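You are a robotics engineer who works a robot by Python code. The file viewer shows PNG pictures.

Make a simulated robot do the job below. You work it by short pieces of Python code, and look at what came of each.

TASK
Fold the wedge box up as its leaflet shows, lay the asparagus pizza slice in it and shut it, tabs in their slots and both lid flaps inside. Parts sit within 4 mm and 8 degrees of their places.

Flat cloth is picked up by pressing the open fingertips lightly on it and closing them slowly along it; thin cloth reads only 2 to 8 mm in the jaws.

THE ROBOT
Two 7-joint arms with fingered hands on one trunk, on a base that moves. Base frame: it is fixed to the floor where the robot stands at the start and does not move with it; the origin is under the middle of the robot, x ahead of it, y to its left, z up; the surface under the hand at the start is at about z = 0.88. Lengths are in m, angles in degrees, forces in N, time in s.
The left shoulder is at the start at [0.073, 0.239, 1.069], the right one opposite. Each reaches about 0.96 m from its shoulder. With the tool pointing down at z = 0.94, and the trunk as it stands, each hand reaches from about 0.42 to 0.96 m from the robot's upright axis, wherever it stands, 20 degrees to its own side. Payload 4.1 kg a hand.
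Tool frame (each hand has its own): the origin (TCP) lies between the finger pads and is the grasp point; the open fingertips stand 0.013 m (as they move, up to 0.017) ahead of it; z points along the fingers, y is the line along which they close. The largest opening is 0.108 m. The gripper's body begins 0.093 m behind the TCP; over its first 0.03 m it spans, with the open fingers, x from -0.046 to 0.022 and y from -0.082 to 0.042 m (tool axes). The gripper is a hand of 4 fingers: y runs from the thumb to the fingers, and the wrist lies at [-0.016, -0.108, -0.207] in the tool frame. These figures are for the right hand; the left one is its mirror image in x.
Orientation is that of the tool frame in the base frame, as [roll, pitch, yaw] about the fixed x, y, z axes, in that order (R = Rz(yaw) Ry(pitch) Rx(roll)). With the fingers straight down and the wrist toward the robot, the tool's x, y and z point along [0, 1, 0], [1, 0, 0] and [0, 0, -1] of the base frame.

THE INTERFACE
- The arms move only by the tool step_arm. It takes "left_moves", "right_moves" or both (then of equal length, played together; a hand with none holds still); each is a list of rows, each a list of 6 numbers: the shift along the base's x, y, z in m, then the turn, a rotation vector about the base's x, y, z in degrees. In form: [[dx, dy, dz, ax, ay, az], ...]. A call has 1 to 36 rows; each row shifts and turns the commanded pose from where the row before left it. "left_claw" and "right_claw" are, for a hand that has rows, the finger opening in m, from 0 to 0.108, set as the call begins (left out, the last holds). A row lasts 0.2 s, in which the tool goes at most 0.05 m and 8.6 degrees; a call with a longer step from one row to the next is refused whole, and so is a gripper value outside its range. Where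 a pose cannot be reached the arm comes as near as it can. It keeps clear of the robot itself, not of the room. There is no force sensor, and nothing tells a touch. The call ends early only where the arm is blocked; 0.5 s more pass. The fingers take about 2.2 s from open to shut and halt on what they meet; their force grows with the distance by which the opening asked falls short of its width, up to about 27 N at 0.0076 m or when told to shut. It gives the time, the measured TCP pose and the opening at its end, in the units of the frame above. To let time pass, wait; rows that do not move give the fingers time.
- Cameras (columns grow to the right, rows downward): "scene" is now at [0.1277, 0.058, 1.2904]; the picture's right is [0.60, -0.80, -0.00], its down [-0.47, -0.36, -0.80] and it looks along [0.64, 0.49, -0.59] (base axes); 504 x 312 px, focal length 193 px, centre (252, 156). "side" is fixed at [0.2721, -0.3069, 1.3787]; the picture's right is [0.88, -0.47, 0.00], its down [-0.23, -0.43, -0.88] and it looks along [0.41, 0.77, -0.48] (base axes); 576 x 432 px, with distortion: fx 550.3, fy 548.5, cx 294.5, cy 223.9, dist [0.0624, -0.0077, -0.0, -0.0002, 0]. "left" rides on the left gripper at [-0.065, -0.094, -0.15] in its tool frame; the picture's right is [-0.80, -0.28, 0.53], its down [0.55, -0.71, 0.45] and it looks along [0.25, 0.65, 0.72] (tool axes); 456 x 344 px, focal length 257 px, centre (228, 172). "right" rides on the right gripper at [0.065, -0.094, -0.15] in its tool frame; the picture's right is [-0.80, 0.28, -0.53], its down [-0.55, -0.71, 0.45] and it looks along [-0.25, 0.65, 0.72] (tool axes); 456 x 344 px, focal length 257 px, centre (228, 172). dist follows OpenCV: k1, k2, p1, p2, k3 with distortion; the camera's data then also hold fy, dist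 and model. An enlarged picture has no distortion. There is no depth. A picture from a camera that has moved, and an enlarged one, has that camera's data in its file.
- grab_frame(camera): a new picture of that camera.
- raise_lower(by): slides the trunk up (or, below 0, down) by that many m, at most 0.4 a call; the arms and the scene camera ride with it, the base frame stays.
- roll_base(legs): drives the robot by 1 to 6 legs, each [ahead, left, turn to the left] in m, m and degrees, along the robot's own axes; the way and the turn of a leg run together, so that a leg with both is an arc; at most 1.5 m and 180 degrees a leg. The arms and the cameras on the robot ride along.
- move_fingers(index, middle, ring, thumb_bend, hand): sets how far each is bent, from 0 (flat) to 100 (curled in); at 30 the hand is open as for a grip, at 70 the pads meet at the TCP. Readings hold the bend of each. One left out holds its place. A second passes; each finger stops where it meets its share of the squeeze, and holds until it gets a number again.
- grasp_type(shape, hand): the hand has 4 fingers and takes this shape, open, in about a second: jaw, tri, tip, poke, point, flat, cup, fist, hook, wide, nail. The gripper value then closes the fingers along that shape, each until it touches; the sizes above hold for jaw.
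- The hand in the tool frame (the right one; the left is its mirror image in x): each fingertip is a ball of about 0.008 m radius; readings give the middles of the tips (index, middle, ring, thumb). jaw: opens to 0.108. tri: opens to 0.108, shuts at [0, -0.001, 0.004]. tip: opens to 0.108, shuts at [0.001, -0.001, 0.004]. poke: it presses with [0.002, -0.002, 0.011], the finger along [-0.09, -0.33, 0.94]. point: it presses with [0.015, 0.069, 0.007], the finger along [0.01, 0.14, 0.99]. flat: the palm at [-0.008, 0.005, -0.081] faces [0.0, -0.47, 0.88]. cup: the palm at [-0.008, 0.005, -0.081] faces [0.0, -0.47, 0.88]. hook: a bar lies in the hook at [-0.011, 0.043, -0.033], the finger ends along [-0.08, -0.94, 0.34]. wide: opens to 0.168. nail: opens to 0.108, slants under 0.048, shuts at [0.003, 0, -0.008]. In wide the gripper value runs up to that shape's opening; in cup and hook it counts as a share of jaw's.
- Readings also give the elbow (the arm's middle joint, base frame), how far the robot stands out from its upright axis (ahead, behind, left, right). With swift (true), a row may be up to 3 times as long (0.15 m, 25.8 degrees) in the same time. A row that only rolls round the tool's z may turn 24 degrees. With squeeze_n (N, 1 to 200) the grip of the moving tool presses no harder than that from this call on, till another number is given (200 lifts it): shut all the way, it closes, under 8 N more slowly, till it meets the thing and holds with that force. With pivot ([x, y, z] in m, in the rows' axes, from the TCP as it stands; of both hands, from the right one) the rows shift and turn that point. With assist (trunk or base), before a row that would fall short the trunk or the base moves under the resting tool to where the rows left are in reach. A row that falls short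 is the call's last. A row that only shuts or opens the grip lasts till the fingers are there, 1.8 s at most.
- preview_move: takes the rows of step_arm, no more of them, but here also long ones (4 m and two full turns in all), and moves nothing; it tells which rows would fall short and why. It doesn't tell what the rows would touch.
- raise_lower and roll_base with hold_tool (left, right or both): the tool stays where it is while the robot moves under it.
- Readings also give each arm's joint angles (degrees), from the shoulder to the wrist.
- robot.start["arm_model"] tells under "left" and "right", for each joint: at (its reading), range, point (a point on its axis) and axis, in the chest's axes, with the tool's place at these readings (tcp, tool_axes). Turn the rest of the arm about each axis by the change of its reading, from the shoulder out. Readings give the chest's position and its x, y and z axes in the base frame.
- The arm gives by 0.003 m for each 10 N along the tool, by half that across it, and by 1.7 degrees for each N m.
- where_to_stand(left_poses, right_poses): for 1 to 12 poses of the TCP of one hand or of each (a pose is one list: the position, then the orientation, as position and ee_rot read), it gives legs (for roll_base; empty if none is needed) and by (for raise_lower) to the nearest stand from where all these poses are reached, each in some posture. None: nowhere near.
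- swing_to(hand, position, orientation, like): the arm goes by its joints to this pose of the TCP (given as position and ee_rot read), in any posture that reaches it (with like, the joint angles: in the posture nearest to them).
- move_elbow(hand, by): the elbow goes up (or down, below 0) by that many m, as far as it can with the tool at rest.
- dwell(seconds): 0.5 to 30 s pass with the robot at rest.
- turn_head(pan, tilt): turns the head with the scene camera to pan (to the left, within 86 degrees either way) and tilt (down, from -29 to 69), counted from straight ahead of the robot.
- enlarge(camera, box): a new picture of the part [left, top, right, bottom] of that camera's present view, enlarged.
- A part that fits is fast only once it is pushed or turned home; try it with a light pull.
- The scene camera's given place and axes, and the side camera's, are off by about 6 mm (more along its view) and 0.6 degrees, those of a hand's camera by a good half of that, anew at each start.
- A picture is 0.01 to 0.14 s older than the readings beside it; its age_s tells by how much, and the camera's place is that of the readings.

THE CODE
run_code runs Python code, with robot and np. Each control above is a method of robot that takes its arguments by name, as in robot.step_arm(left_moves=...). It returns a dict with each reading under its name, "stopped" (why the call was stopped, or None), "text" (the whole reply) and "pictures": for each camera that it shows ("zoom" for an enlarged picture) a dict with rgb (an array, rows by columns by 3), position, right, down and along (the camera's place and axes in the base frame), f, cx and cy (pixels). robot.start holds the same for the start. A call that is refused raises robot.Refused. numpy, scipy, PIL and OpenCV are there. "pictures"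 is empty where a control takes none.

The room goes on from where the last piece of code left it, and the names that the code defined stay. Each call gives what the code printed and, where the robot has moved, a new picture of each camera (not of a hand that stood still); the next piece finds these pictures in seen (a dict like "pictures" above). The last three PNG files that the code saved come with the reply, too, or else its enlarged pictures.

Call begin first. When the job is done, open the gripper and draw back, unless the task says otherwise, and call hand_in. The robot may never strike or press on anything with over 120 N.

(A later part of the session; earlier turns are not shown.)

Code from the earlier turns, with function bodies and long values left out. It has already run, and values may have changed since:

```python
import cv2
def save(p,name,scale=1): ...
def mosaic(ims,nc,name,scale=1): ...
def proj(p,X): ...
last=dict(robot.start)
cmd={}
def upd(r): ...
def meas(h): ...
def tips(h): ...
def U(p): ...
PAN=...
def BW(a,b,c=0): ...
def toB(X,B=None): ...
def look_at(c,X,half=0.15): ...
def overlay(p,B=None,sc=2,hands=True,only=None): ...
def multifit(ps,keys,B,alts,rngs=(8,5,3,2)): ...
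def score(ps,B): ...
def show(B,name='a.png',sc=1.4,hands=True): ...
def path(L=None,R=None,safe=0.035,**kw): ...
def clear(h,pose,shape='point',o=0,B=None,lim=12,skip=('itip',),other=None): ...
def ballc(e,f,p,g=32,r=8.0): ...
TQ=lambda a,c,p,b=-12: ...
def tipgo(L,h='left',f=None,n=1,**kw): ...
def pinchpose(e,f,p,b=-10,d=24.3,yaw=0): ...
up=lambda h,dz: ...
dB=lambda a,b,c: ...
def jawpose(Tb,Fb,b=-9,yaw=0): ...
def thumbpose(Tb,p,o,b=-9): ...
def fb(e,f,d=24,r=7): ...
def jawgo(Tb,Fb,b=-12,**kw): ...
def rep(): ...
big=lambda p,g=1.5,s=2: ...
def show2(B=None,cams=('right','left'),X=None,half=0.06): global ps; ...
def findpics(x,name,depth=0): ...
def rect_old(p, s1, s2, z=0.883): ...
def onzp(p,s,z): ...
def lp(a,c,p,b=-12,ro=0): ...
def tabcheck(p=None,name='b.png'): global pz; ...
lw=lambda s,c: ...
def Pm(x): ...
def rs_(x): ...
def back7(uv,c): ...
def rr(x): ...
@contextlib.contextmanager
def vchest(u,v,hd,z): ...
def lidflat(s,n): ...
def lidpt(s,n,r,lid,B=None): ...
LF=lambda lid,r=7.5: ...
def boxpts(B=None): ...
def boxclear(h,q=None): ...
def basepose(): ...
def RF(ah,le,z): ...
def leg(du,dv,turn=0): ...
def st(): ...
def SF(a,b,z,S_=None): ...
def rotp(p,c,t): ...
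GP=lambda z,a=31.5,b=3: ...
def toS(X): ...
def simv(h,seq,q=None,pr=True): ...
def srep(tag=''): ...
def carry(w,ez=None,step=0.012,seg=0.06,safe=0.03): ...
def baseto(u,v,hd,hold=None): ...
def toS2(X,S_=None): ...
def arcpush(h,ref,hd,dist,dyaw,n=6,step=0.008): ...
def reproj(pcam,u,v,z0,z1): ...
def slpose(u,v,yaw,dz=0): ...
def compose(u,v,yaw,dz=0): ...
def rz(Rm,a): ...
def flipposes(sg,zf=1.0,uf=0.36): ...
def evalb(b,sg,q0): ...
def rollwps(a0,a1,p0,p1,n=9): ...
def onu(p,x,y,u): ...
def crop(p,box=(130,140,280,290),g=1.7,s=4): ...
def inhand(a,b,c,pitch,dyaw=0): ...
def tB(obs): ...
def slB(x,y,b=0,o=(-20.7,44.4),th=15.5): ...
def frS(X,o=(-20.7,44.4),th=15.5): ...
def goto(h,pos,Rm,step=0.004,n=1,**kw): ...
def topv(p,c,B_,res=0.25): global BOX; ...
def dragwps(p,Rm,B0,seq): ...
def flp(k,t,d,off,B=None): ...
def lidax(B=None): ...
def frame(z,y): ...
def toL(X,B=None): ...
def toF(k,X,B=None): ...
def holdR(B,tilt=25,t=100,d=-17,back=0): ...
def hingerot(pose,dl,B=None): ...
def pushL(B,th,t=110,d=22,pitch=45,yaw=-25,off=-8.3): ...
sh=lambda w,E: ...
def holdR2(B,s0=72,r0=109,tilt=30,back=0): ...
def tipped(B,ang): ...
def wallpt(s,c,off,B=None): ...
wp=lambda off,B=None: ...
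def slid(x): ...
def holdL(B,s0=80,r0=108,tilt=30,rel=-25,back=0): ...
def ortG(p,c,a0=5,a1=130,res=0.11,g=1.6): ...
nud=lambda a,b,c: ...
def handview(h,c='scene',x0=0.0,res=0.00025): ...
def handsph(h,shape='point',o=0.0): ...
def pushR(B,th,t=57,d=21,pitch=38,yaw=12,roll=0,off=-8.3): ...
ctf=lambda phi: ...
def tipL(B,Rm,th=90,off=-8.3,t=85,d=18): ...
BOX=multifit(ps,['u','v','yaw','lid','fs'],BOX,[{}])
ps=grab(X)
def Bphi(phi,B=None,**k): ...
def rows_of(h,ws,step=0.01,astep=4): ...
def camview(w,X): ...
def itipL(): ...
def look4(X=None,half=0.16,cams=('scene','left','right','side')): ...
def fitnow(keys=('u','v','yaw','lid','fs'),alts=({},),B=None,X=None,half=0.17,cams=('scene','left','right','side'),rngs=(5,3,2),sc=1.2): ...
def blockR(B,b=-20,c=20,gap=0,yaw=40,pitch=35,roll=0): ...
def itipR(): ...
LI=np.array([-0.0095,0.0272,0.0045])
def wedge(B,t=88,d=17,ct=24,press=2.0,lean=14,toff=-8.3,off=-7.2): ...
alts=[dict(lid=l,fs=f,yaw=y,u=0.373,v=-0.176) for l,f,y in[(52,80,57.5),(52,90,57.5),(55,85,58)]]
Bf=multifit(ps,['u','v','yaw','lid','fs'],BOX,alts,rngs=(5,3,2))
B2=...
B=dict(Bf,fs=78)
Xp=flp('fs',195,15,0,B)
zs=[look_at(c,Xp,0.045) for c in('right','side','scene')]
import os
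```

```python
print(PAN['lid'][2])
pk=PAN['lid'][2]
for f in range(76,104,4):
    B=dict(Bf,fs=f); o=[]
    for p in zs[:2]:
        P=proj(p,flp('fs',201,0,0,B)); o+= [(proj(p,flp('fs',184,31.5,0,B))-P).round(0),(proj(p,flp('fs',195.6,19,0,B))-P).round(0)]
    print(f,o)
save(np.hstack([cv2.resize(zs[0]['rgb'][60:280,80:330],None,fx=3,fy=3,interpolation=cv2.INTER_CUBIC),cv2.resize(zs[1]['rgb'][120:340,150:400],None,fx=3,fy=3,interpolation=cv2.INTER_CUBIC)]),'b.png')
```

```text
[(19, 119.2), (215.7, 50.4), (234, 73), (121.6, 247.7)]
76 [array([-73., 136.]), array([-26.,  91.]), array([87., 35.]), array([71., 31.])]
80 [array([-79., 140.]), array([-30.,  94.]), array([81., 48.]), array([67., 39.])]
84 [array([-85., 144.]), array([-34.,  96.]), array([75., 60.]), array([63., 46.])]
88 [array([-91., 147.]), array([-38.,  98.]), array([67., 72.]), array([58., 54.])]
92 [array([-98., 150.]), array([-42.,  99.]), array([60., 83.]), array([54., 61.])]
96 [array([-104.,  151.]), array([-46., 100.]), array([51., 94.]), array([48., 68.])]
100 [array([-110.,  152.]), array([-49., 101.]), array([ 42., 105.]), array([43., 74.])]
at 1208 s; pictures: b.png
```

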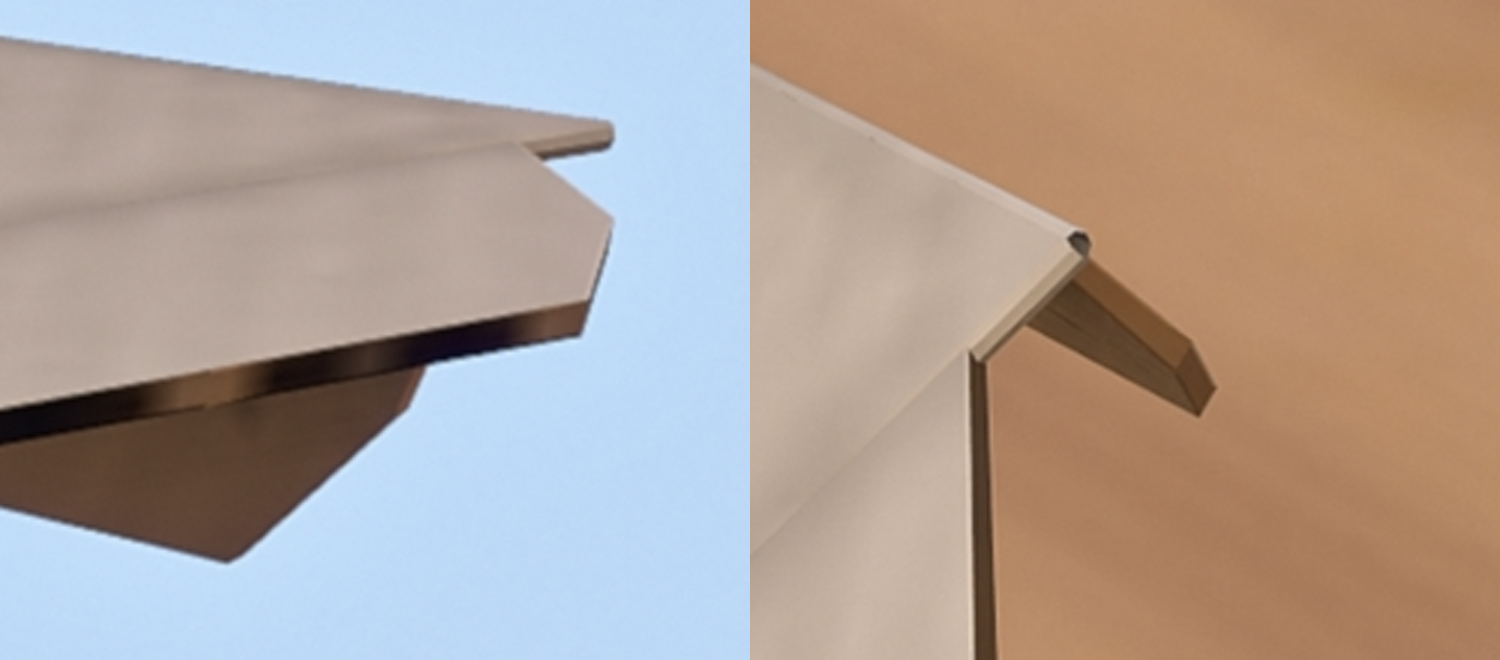

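```python
BOX.update({k:Bf[k] for k in('u','v','yaw','lid')}); BOX['fs']=86
print(toF('fs',itipL()).round(1), toB(itipR()).round(1), 'corner',U(BW(0,87.3,0)).round(4), U(BW(203,16,0)).round(3))
for phi in(56,52,48,44):
  for lean in(14,25):
    B=Bphi(phi,fs=90); w,ds,dist=wedge(B,t=88,d=20,ct=28,lean=lean,off=-7.8)
    print(phi,lean,'ds',ds,dist,clear('left',w,'wj',0,B,lim=25,skip=('itip','ttip')))
    simv('left',[(None,w,None)])
w=hingerot(cmd['left'],-16); print(toF('fs',w[0]+w[1]@LI,Bphi(54.5)).round(1)); simv('left',[(None,w,None)])
```

```text
[88.3 11.  -8.4] [-10.2 -21.1  21.4] corner [ 0.2993 -0.1325  0.8822] [0.463 0.007 0.882]
56 14 ds 23.5 101.7 {'wl': ('thumb', 13), 'lid': ('ring', 6), 'fs': ('index', 6)}
[-0.22 -0.05  2.9   1.33] [ 0.45 -0.06  0.96] [ 27.  24. -51.  87.   5.  -1.  61.] err 0.0 leaf 0.071 box 0.004 elb [0.04 0.32 1.02] 
56 25 ds 23.5 101.7 {'wl': ('thumb', 12), 'lid': ('ring', -1), 'fs': ('ring', 2)}
[-0.22 -0.05  2.9   1.33] [ 0.45 -0.06  0.96] [ 34.  28. -59.  81.  13.  12.  67.] err 0.0 leaf 0.041 box 0.0 elb [0.07 0.34 1.05] 
52 14 ds 23.8 101.7 {'wl': ('thumb', 12), 'lid': ('ring', 6), 'fs': ('index', 6)}
[-0.22 -0.05  2.9   1.33] [ 0.45 -0.06  0.96] [ 29.  25. -53.  88.   5.  -5.  63.] err 0.0 leaf 0.074 box 0.001 elb [0.05 0.33 1.03] 
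52 25 ds 23.8 101.7 {'wl': ('thumb', 11), 'lid': ('ring', -2), 'fs': ('ring', 2)}
[-0.22 -0.05  2.9   1.33] [ 0.45 -0.06  0.96] [ 36.  29. -61.  82.  14.   8.  68.] err 0.0 leaf 0.044 box -0.0 elb [0.08 0.34 1.06] 
48 14 ds 24.2 101.6 {'wl': ('thumb', 11), 'lid': ('ring', 6), 'fs': ('index', 6)}
[-0.22 -0.05  2.9   1.33] [ 0.45 -0.07  0.95] [ 32.  27. -56.  88.   6.  -9.  65.] err 0.0 leaf 0.077 box -0.002 elb [0.06 0.33 1.04] 
48 25 ds 24.2 101.6 {'wl': ('thumb', 10), 'lid': ('ring', -2), 'fs': ('ring', 2)}
[-0.22 -0.05  2.9   1.33] [ 0.45 -0.07  0.95] [ 37.  30. -63.  83.  15.   4.  70.] err 0.0 leaf 0.047 box 0.001 elb [0.09 0.35 1.07] 
44 14 ds 24.8 101.4 {'wl': ('thumb', 11), 'lid': ('ring', 5), 'fs': ('index', 5)}
[-0.22 -0.05  2.9   1.33] [ 0.45 -0.07  0.95] [ 34.  28. -58.  89.   7. -13.  66.] err 0.0 leaf 0.08 box -0.003 elb [0.08 0.34 1.05] 
44 25 ds 24.8 101.4 {'wl': ('thumb', 10), 'lid': ('ring', -2), 'fs': ('ring', 1)}
[-0.22 -0.05  2.9   1.33] [ 0.45 -0.07  0.95] [ 40.  31. -65.  84.  17.   0.  71.] err 0.0 leaf 0.051 box -0.003 elb [0.1  0.35 1.08] 
[ 90.4  10.6 -10.4]
[-0.22 -0.05  2.9   1.33] [ 0.45 -0.06  0.97] [ 24.  21. -47.  83.   6.   9.  58.] err 0.0 leaf 0.062 box 0.001 elb [0.03 0.3  1.01]
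at 1208 s; pictures: none, as the robot has not moved
```

```python
path(L=[hingerot(cmd['left'],-7),hingerot(cmd['left'],-14)],step=0.006,astep=3)
r=upd(robot.move_fingers(hand='left',index=38)); print(last['left_bend'],last['left_fingertips'])
s_,r_,n_=lidax(dict(BOX,lid=0))
path(L=[(cmd['left'][0]-n_*0.003,cmd['left'][1])],step=0.003)
Bf=fitnow(alts=[dict(lid=34,fs=72),dict(lid=39,fs=72)],rngs=(4,3,2))
```

```text
left at [0.4346 0.1168 0.9616] err mm [-2.4  0.9 -3. ] deg [ 0.4  0.4 -0.3] open 0.0872 elbow [-0.0929, 0.2967, 1.0138]
[39.0, 100.0, 100.0, 29.0] [[-0.0088, 0.0481, 0.005], [0.0103, -0.0089, -0.0625], [0.027, -0.0104, -0.0682], [0.0088, -0.0701, -0.0006]]
left at [0.4317 0.1181 0.9629] err mm [-2.7  0.9 -1.7] deg [ 0.2  0.3 -0.1] open 0.1083 elbow [-0.0994, 0.2999, 1.011]
{'u': 0.3785, 'v': -0.1752, 'yaw': 59.0, 'lid': 31.0, 'fs': 81.5} score 126.91
idx [ 92.8  20.5 -20.3] thumb [127.7  -9.2  -8.8] tips [[-0.0089, 0.0487, 0.005], [0.0098, -0.0722, -0.0013]]
at 1212 s; pictures: scene, right, left, side, a.png
```

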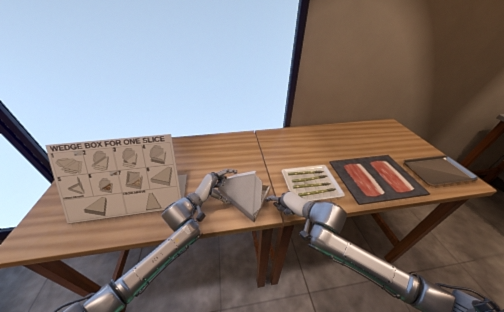

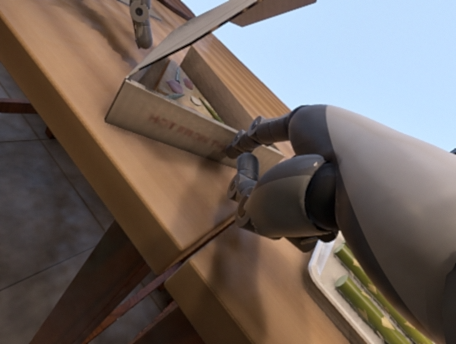

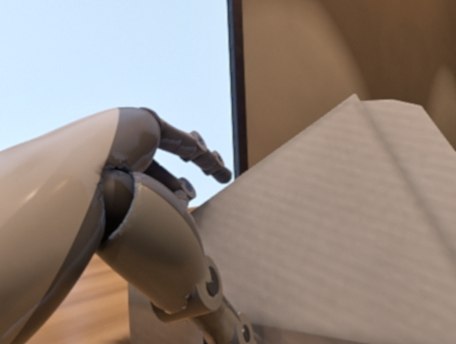

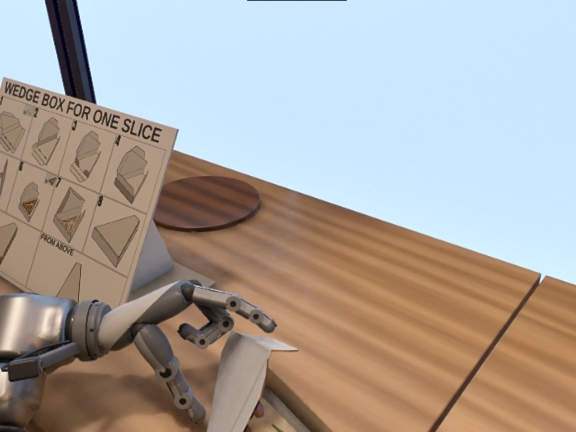

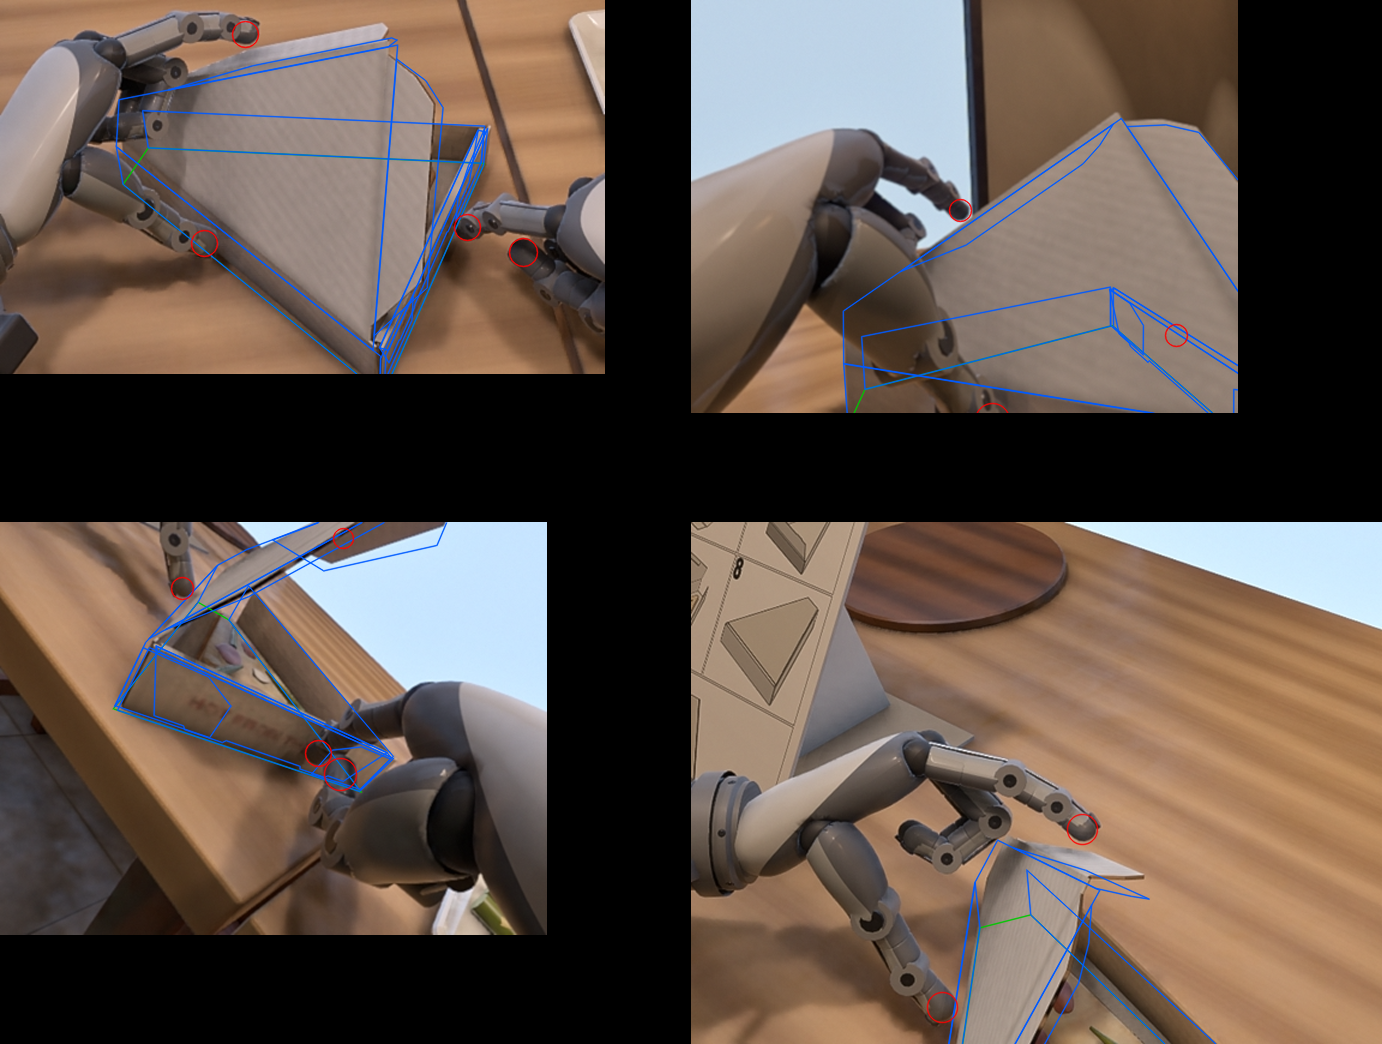

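```python
alts=[dict(lid=l,fs=f,yaw=y,u=u,v=v) for l,f,y,u,v in[(27,68,59,0.379,-0.175),(28,70,60,0.381,-0.174),(26,66,58,0.38,-0.175)]]
Bf=multifit(ps,['u','v','yaw','lid','fs'],BOX,alts,rngs=(5,3,2))
B2=multifit(ps,['u','v','yaw','lid','fs','rx','ry','z'],Bf,[{}],rngs=(4,3,2))
print(last['left_bend'],last['left_fingertips'])
for B in(Bf,B2): print('idx',toF('fs',itipL(),B).round(1),'thumb',toL(tips('left')[3],dict(B,lid=0)).round(1))
show(Bf,sc=1.2)
```

```text
{'u': 0.3817, 'v': -0.175, 'yaw': 57.6, 'lid': 28.0, 'fs': 71.6} score 240.3
{'u': 0.3812, 'v': -0.1747, 'yaw': 57.7, 'lid': 27.0, 'fs': 72.4, 'rx': 1.0, 'ry': -0.2, 'z': 0.8814} score 243.54
[39.0, 100.0, 100.0, 20.0] [[-0.0089, 0.0487, 0.005], [0.0103, -0.0089, -0.0625], [0.027, -0.0104, -0.0682], [0.0098, -0.0722, -0.0013]]
idx [ 93.1  23.  -11.9] thumb [122.9  -9.2 -13. ]
idx [ 92.8  22.9 -11.9] thumb [123.1  -9.9 -12.9]
at 1212 s; pictures: a.png
```

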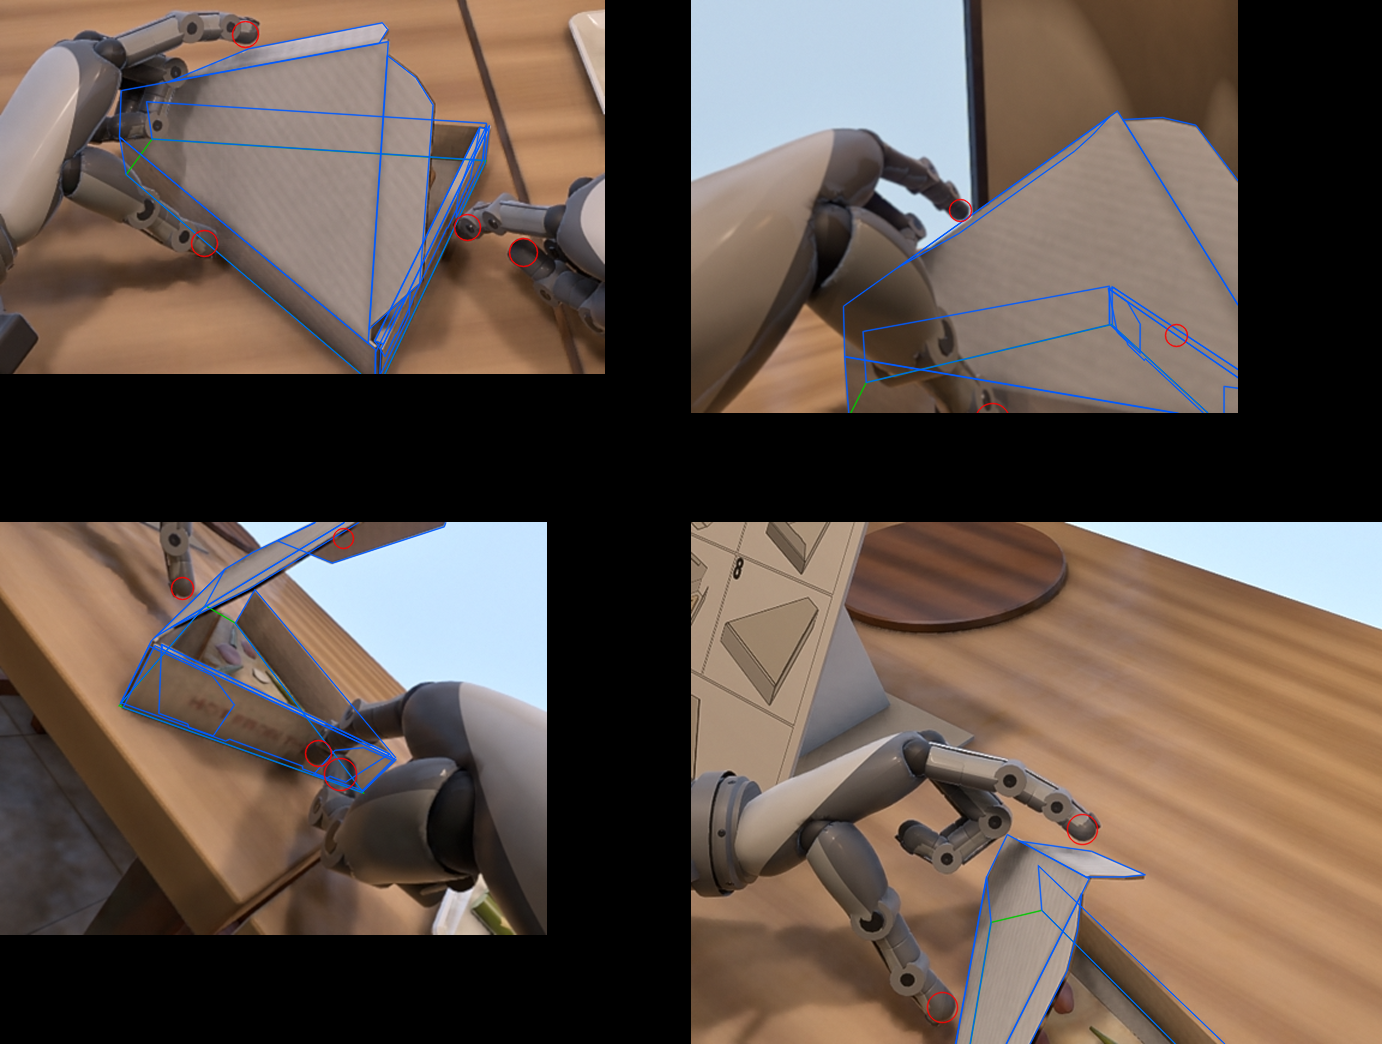

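```python
BOX.update({k:Bf[k] for k in('u','v','yaw','lid','fs')})
r=upd(robot.move_fingers(hand='left',index=36,middle=100,ring=100,thumb_bend=12)); print(last['left_bend'],last['left_fingertips'])
LT=np.array(last['left_fingertips'][3]); LI=np.array([-0.009,0.0311,0.005])
for phi in(62,54,46):
  for t in(88,91):
    B=Bphi(phi,fs=92); w,ds,dist=wedge(B,t=t,d=19,ct=28,lean=12,off=-7.8,press=1.5)
    print(phi,t,'ds',ds,dist,clear('left',w,'wj',0,B,lim=15,skip=('itip','ttip')),'open idx',toF('fs',w[0]+w[1]@np.array(last['left_fingertips'][0]),Bphi(phi)).round(1))
  simv('left',[(None,w,None)])
print(toB(itipR()).round(1))
```

```text
[36.0, 100.0, 100.0, 3.0] [[-0.0082, 0.0543, 0.0037], [0.0103, -0.0089, -0.0625], [0.027, -0.0104, -0.0682], [0.0088, -0.0754, -0.0054]]
62 88 ds 43.5 101.0 {'wl': ('thumb', 11), 'lid': ('index', 2), 'fs': ('index', 1)} open idx [ 88.2  29.3 -21. ]
62 91 ds 39.0 102.8 {'wl': ('thumb', 11), 'lid': ('index', 2), 'fs': ('index', 1)} open idx [ 92.1  29.3 -20.9]
[-0.22 -0.05  2.9   1.33] [ 0.45 -0.06  0.96] [ 22.  18. -44.  84.   3.   4.  58.] err 0.0 leaf 0.072 box 0.004 elb [0.01 0.29 0.99] 
54 88 ds 43.5 101.0 {'wl': ('thumb', 10), 'lid': ('index', 2), 'fs': ('index', 1)} open idx [ 88.2  29.  -21.1]
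54 91 ds 39.0 102.8 {'wl': ('thumb', 10), 'lid': ('index', 2), 'fs': ('index', 1)} open idx [ 92.2  29.  -21. ]
[-0.22 -0.05  2.9   1.33] [ 0.45 -0.07  0.96] [ 25.  20. -47.  87.   3.  -5.  61.] err 0.0 leaf 0.079 box -0.003 elb [0.03 0.3  1.01] 
46 88 ds 43.9 100.8 {'wl': ('thumb', 9), 'lid': ('index', 2), 'fs': ('index', 0)} open idx [ 88.1  28.7 -21.2]
46 91 ds 39.5 102.6 {'wl': ('thumb', 9), 'lid': ('index', 2), 'fs': ('index', 1)} open idx [ 92.1  28.7 -21.2]
[-0.22 -0.05  2.9   1.33] [ 0.46 -0.07  0.95] [ 28.  22. -51.  88.   4. -14.  64.] err 0.0 leaf 0.075 box -0.007 elb [0.05 0.31 1.02] 
[-11.6 -16.9  23.4]
at 1213 s; pictures: scene, left, side
```

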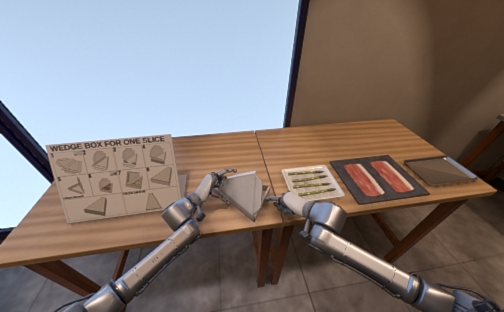

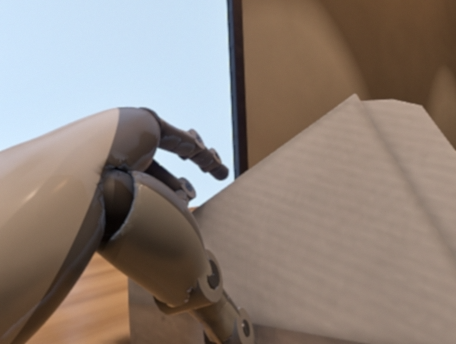

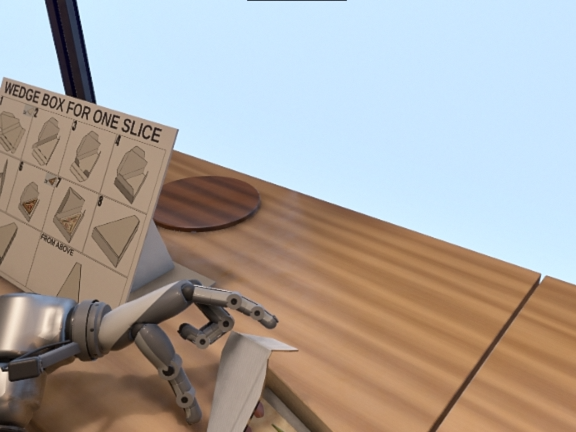

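```python
LI=np.array([-0.009,0.0274,0.005]); LT=np.array([0.009,-0.0745,-0.004])
WK=dict(t=88,d=19,lean=13,off=-7.8,press=1.5,toff=-8.6)
w,ds,dist=wedge(Bphi(60,fs=92),ct=28,**WK); print(ds,dist,clear('left',w,'wj',0,Bphi(62,fs=72),lim=15,skip=('itip','ttip','index')))
nh=lidax(dict(BOX,lid=0))[2]
w0=(w[0]-nh*0.004,w[1])
path(L=[w0],step=0.005,astep=3)
goto('left',w[0]-nh*0.0015,w[1],step=0.002); EL=cmd['left'][0]-(w[0]-nh*0.0015)
path(R=[(cmd['right'][0]+dB(3,0,0),cmd['right'][1])],step=0.002)
Bf=fitnow(rngs=(3,2)); print('EL',EL*1000,'R',toB(itipR()).round(1))
```

```text
29.2 101.2 {'wl': ('thumb', 12), 'lid': ('ring', 5), 'fs': ('ring', 5)}
left at [0.4385 0.1225 0.9609] err mm [-0.6  0.7 -2.5] deg [-0.1  0.1  0.1] open 0.1163 elbow [-0.0943, 0.298, 1.0139]
left at [0.4384 0.1215 0.9625] err mm [-2.9  0.9 -0.9] deg [-0.1  0.1  0.1] open 0.1163 elbow [-0.0917, 0.3006, 1.0132]
left over [ 1.5  0.  -1.1]
right at [ 0.4072 -0.0856  0.8833] err mm [-0.7  0.7  0.6] deg [-0.4  0.2  0.4] open 0.1039 elbow [0.1283, -0.5172, 1.0389]
{'u': 0.3821, 'v': -0.1756, 'yaw': 57.6, 'lid': 27.8, 'fs': 72.5} score 213.18
idx [ 89.2  34.5 -21.7] thumb [129.6  -8.9 -11. ] tips [[-0.0082, 0.0543, 0.0037], [0.0088, -0.0754, -0.0054]]
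EL [ 2.9232 -0.9187  0.9231] R [ -9.2 -15.3  23.9]
at 1216 s; pictures: scene, left, side, a.png
```

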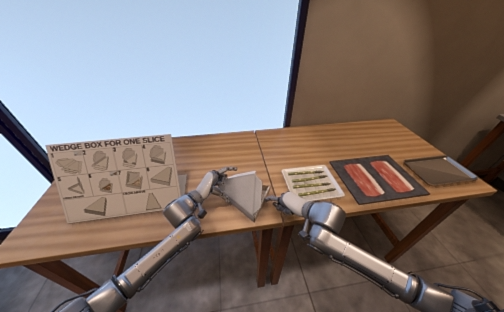

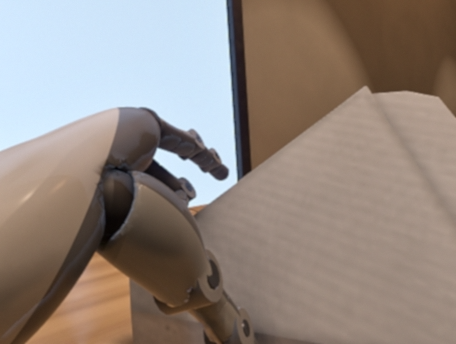

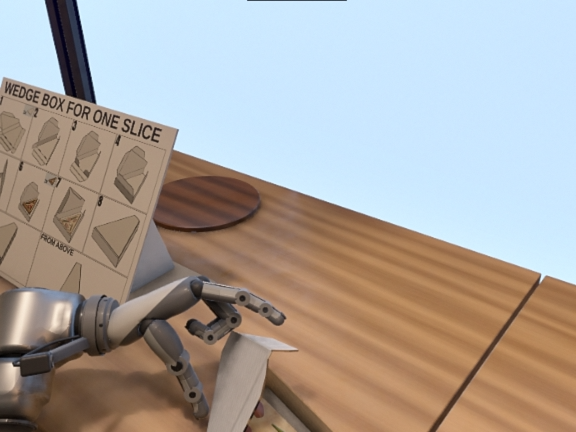

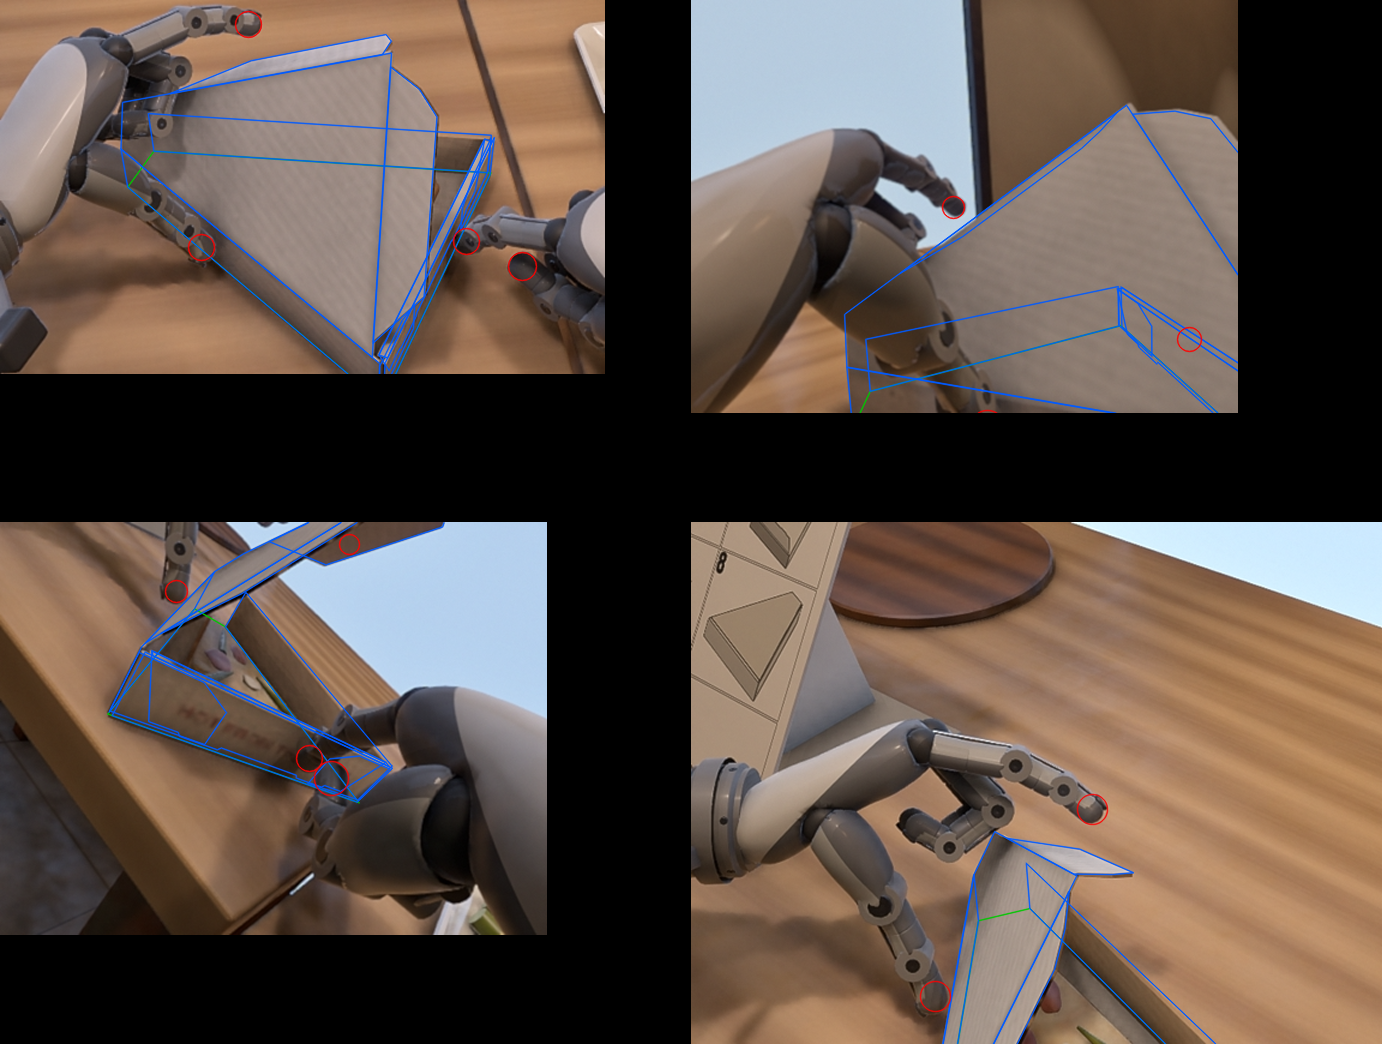

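```python
BOX.update({k:Bf[k] for k in('u','v','yaw','lid','fs')})
w=hingerot((cmd['left'][0]+nh*0.002,cmd['left'][1]),-2)
path(L=[w],step=0.002)
p,Rm=meas('left'); Lo=np.array(last['left_fingertips'][0])
for f in(0.5,0.6,0.7,0.8,1.0): print(f,toF('fs',p+Rm@(Lo+(LI-Lo)*f)).round(1))
print(toF('fs',p+Rm@LI,dict(BOX,fs=92)).round(1),toL(tips('left')[3],dict(BOX,lid=0)).round(1))
r=upd(robot.move_fingers(hand='left',index=56,middle=100,ring=100,thumb_bend=12)); print(last['left_bend'],last['left_fingertips'])
Bf=fitnow(alts=[dict(fs=90),dict(fs=84)],rngs=(4,3,2)); print('R',toB(itipR()).round(1))
```

```text
left at [0.4427 0.1198 0.9642] err mm [-1.9  0.3 -1.6] deg [0.3 0.3 0. ] open 0.1163 elbow [-0.0915, 0.2896, 1.0134]
0.5 [ 89.4  27.2 -11.4]
0.6 [89. 26. -9.]
0.7 [88.6 24.9 -6.6]
0.8 [88.3 23.7 -4.2]
1.0 [87.5 21.5  0.6]
[87.5 20.4 -6.6] [129.2  -8.5  -9.2]
[51.0, 100.0, 100.0, 0.0] [[-0.0096, 0.0326, 0.0054], [0.0103, -0.0089, -0.0625], [0.027, -0.0104, -0.0682], [0.0085, -0.0757, -0.0048]]
{'u': 0.3825, 'v': -0.175, 'yaw': 57.1, 'lid': 27.9, 'fs': 76.6} score 222.36
idx [89.2 22.3 -5. ] thumb [127.6  -9.   -9.6] tips [[-0.0096, 0.0326, 0.0054], [0.0085, -0.0757, -0.0048]]
R [ -9.1 -14.6  23.9]
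at 1217 s; pictures: scene, left, side, a.png
```

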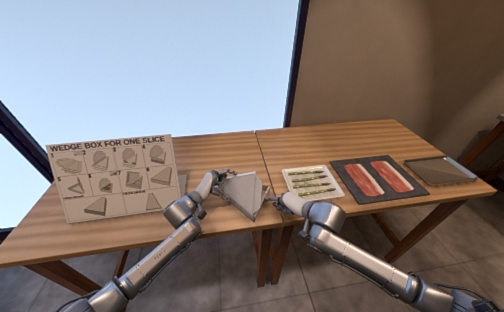

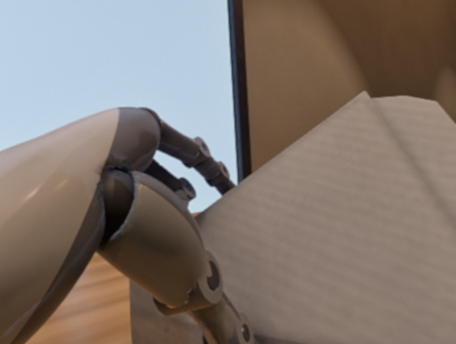

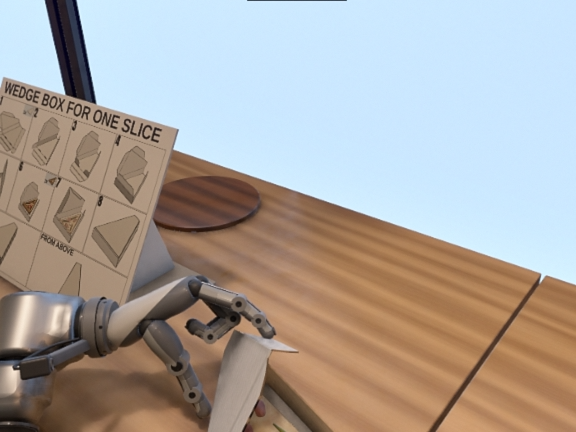

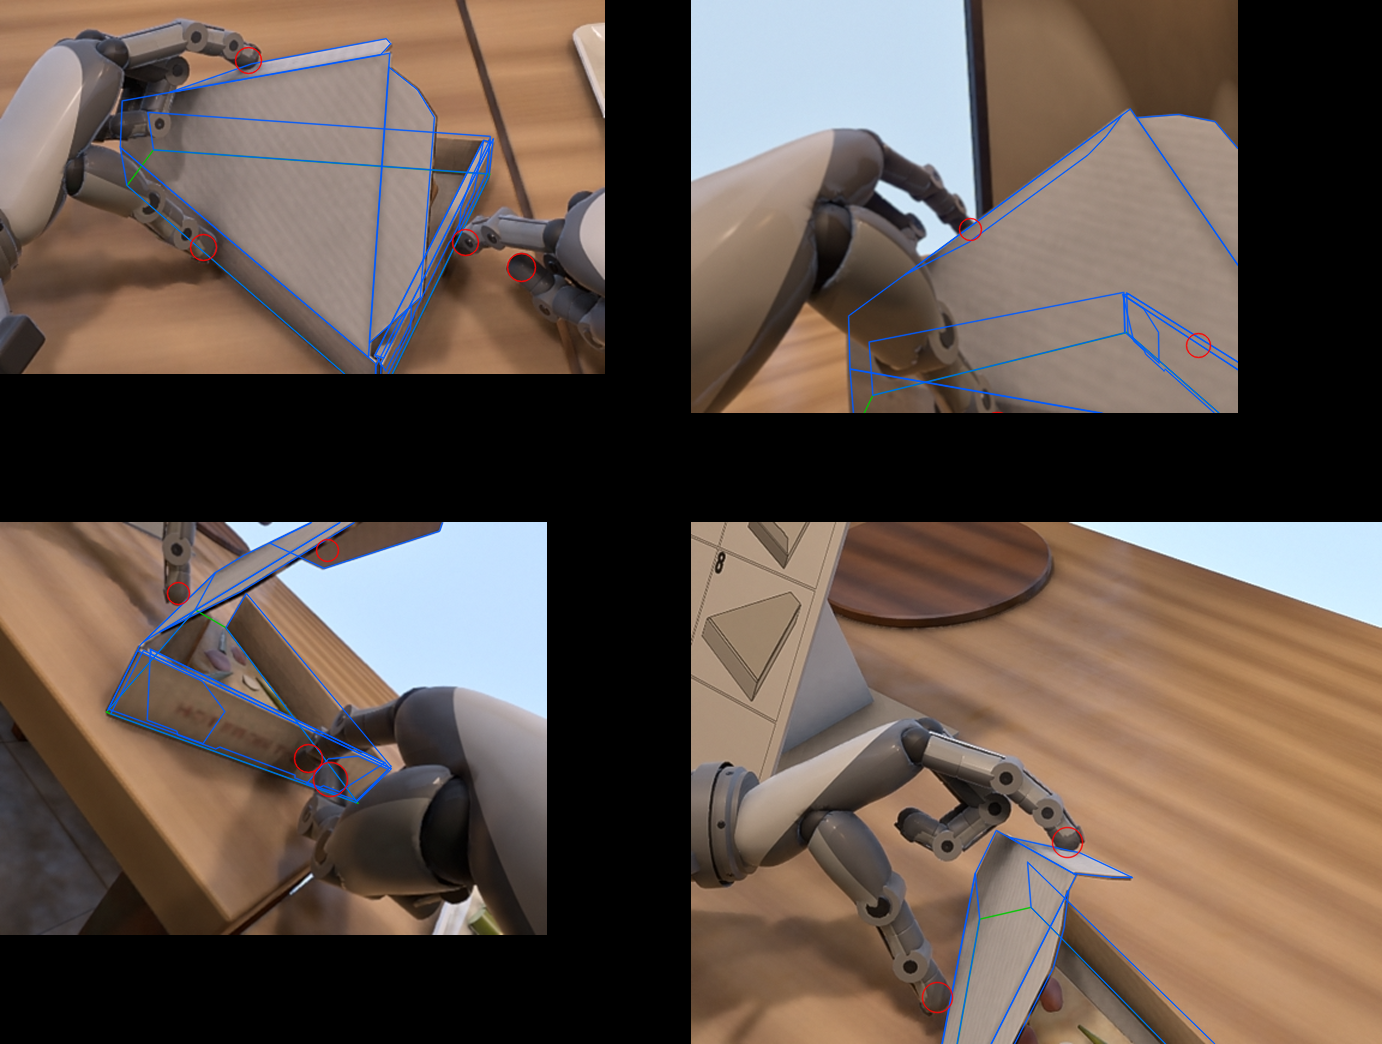

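```python
r=upd(robot.dwell(seconds=0.5)); print(last['time_s'],last['left_bend'],last['left_fingertips'])
Bf=fitnow(alts=[dict(fs=88),dict(fs=78)],B=Bf,rngs=(4,3,2)); print('R',toB(itipR()).round(1))
```

```text
1218.0 [54.0, 100.0, 100.0, 21.0] [[-0.0095, 0.0279, 0.0046], [0.0103, -0.0089, -0.0625], [0.027, -0.0104, -0.0682], [0.0092, -0.074, -0.0033]]
{'u': 0.3866, 'v': -0.1771, 'yaw': 59.2, 'lid': 26.4, 'fs': 90.2} score 216.13
idx [88.6 21.4 -4.6] thumb [129.7  -8.9  -8.4] tips [[-0.0095, 0.0279, 0.0046], [0.0092, -0.074, -0.0033]]
R [ -9.1 -14.6  23.9]
at 1218 s; pictures: scene, left, side, a.png
```

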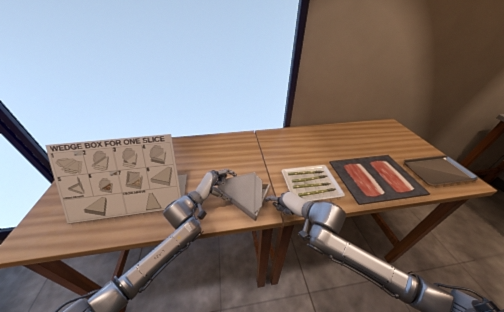

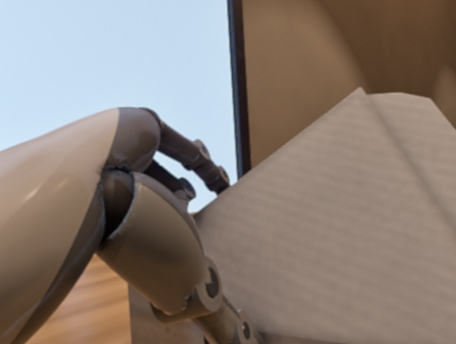

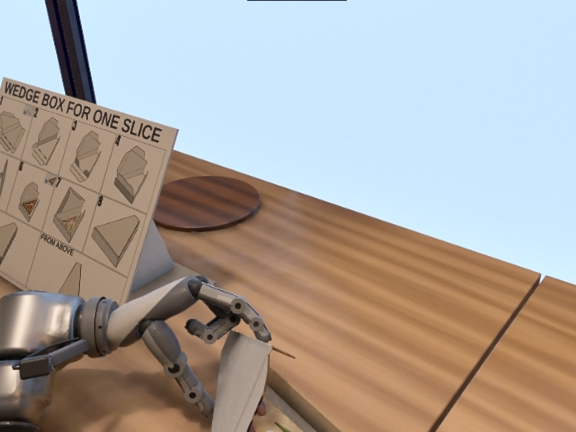

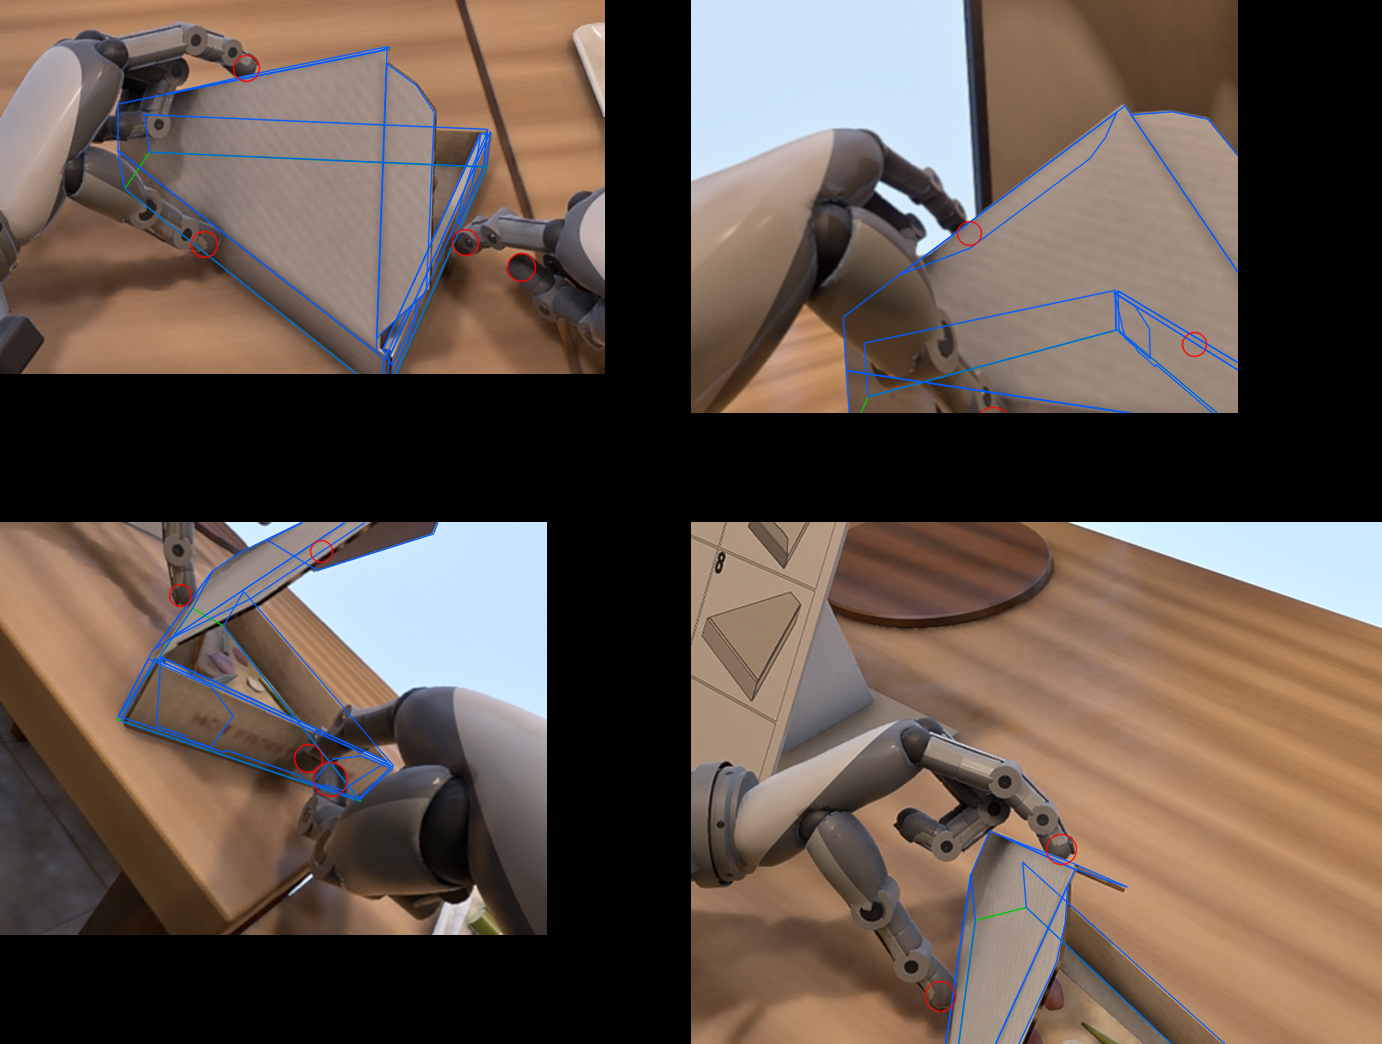

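```python
BOX.update({k:Bf[k] for k in('u','v','yaw','lid','fs')})
path(L=[hingerot(cmd['left'],7.5),hingerot(cmd['left'],15)],step=0.006,astep=3)
Bf=fitnow(alts=[dict(lid=41,fs=90),dict(lid=38,fs=88)],rngs=(4,3,2))
BOX.update({k:Bf[k] for k in('u','v','yaw','lid','fs')}); print('R',toB(itipR()).round(1),last['time_s'],last['left_bend'])
```

```text
left at [0.4525 0.115  0.9534] err mm [-1.7  0.5 -0.7] deg [ 0.1  0.2 -0.1] open 0.0819 elbow [-0.0584, 0.3355, 1.0543]
{'u': 0.3906, 'v': -0.1784, 'yaw': 60.2, 'lid': 40.1, 'fs': 102.6} score 211.12
idx [88.1 21.1 -6.1] thumb [129.7  -4.4  -6.1] tips [[-0.0081, 0.0258, 0.004], [0.0079, -0.069, -0.0013]]
R [-11.2  -5.4  23.9] 1220.0 [57.0, 100.0, 100.0, 34.0]
at 1220 s; pictures: scene, left, side, a.png
```

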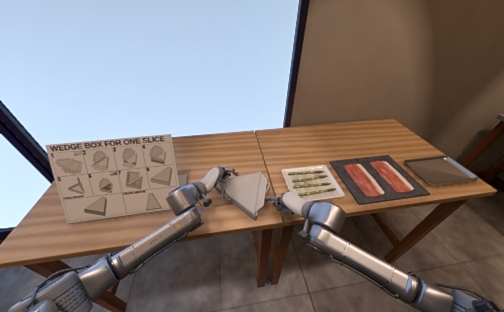

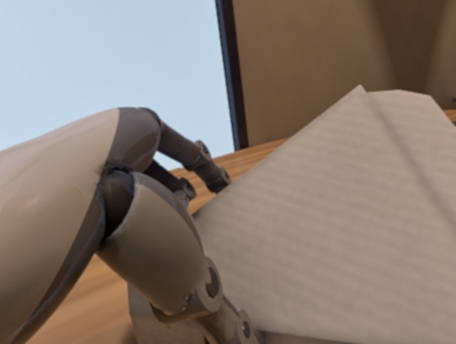

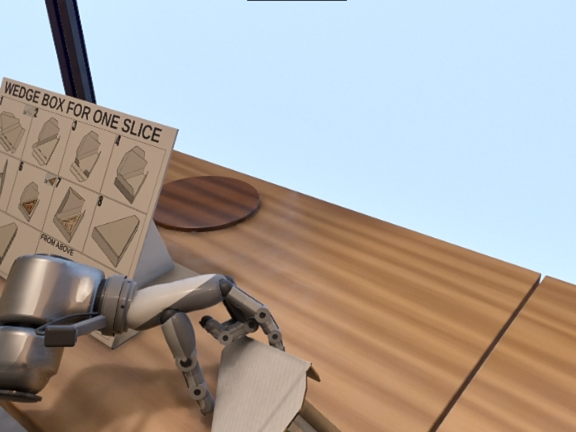

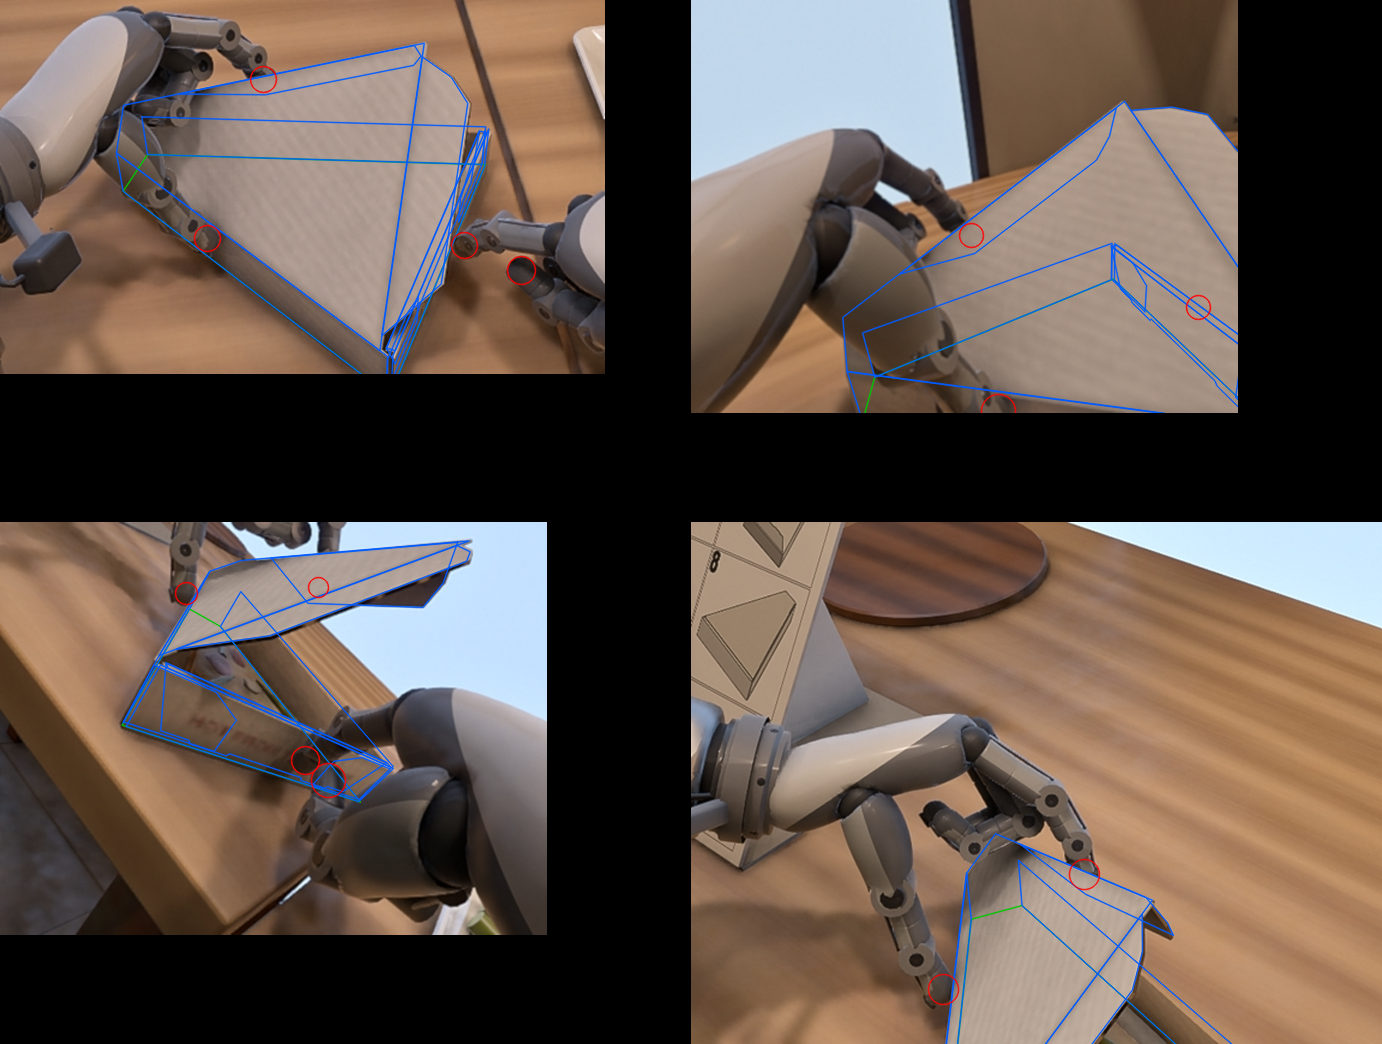

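```python
r=upd(robot.dwell(seconds=0.5)); print(last['time_s'],last['left_bend'],last['left_fingertips'])
```

```text
1220.5 [57.0, 100.0, 100.0, 34.0] [[-0.0081, 0.0258, 0.004], [0.0103, -0.0089, -0.0625], [0.027, -0.0104, -0.0682], [0.0079, -0.069, -0.0013]]
at 1220 s; pictures: scene, side
```

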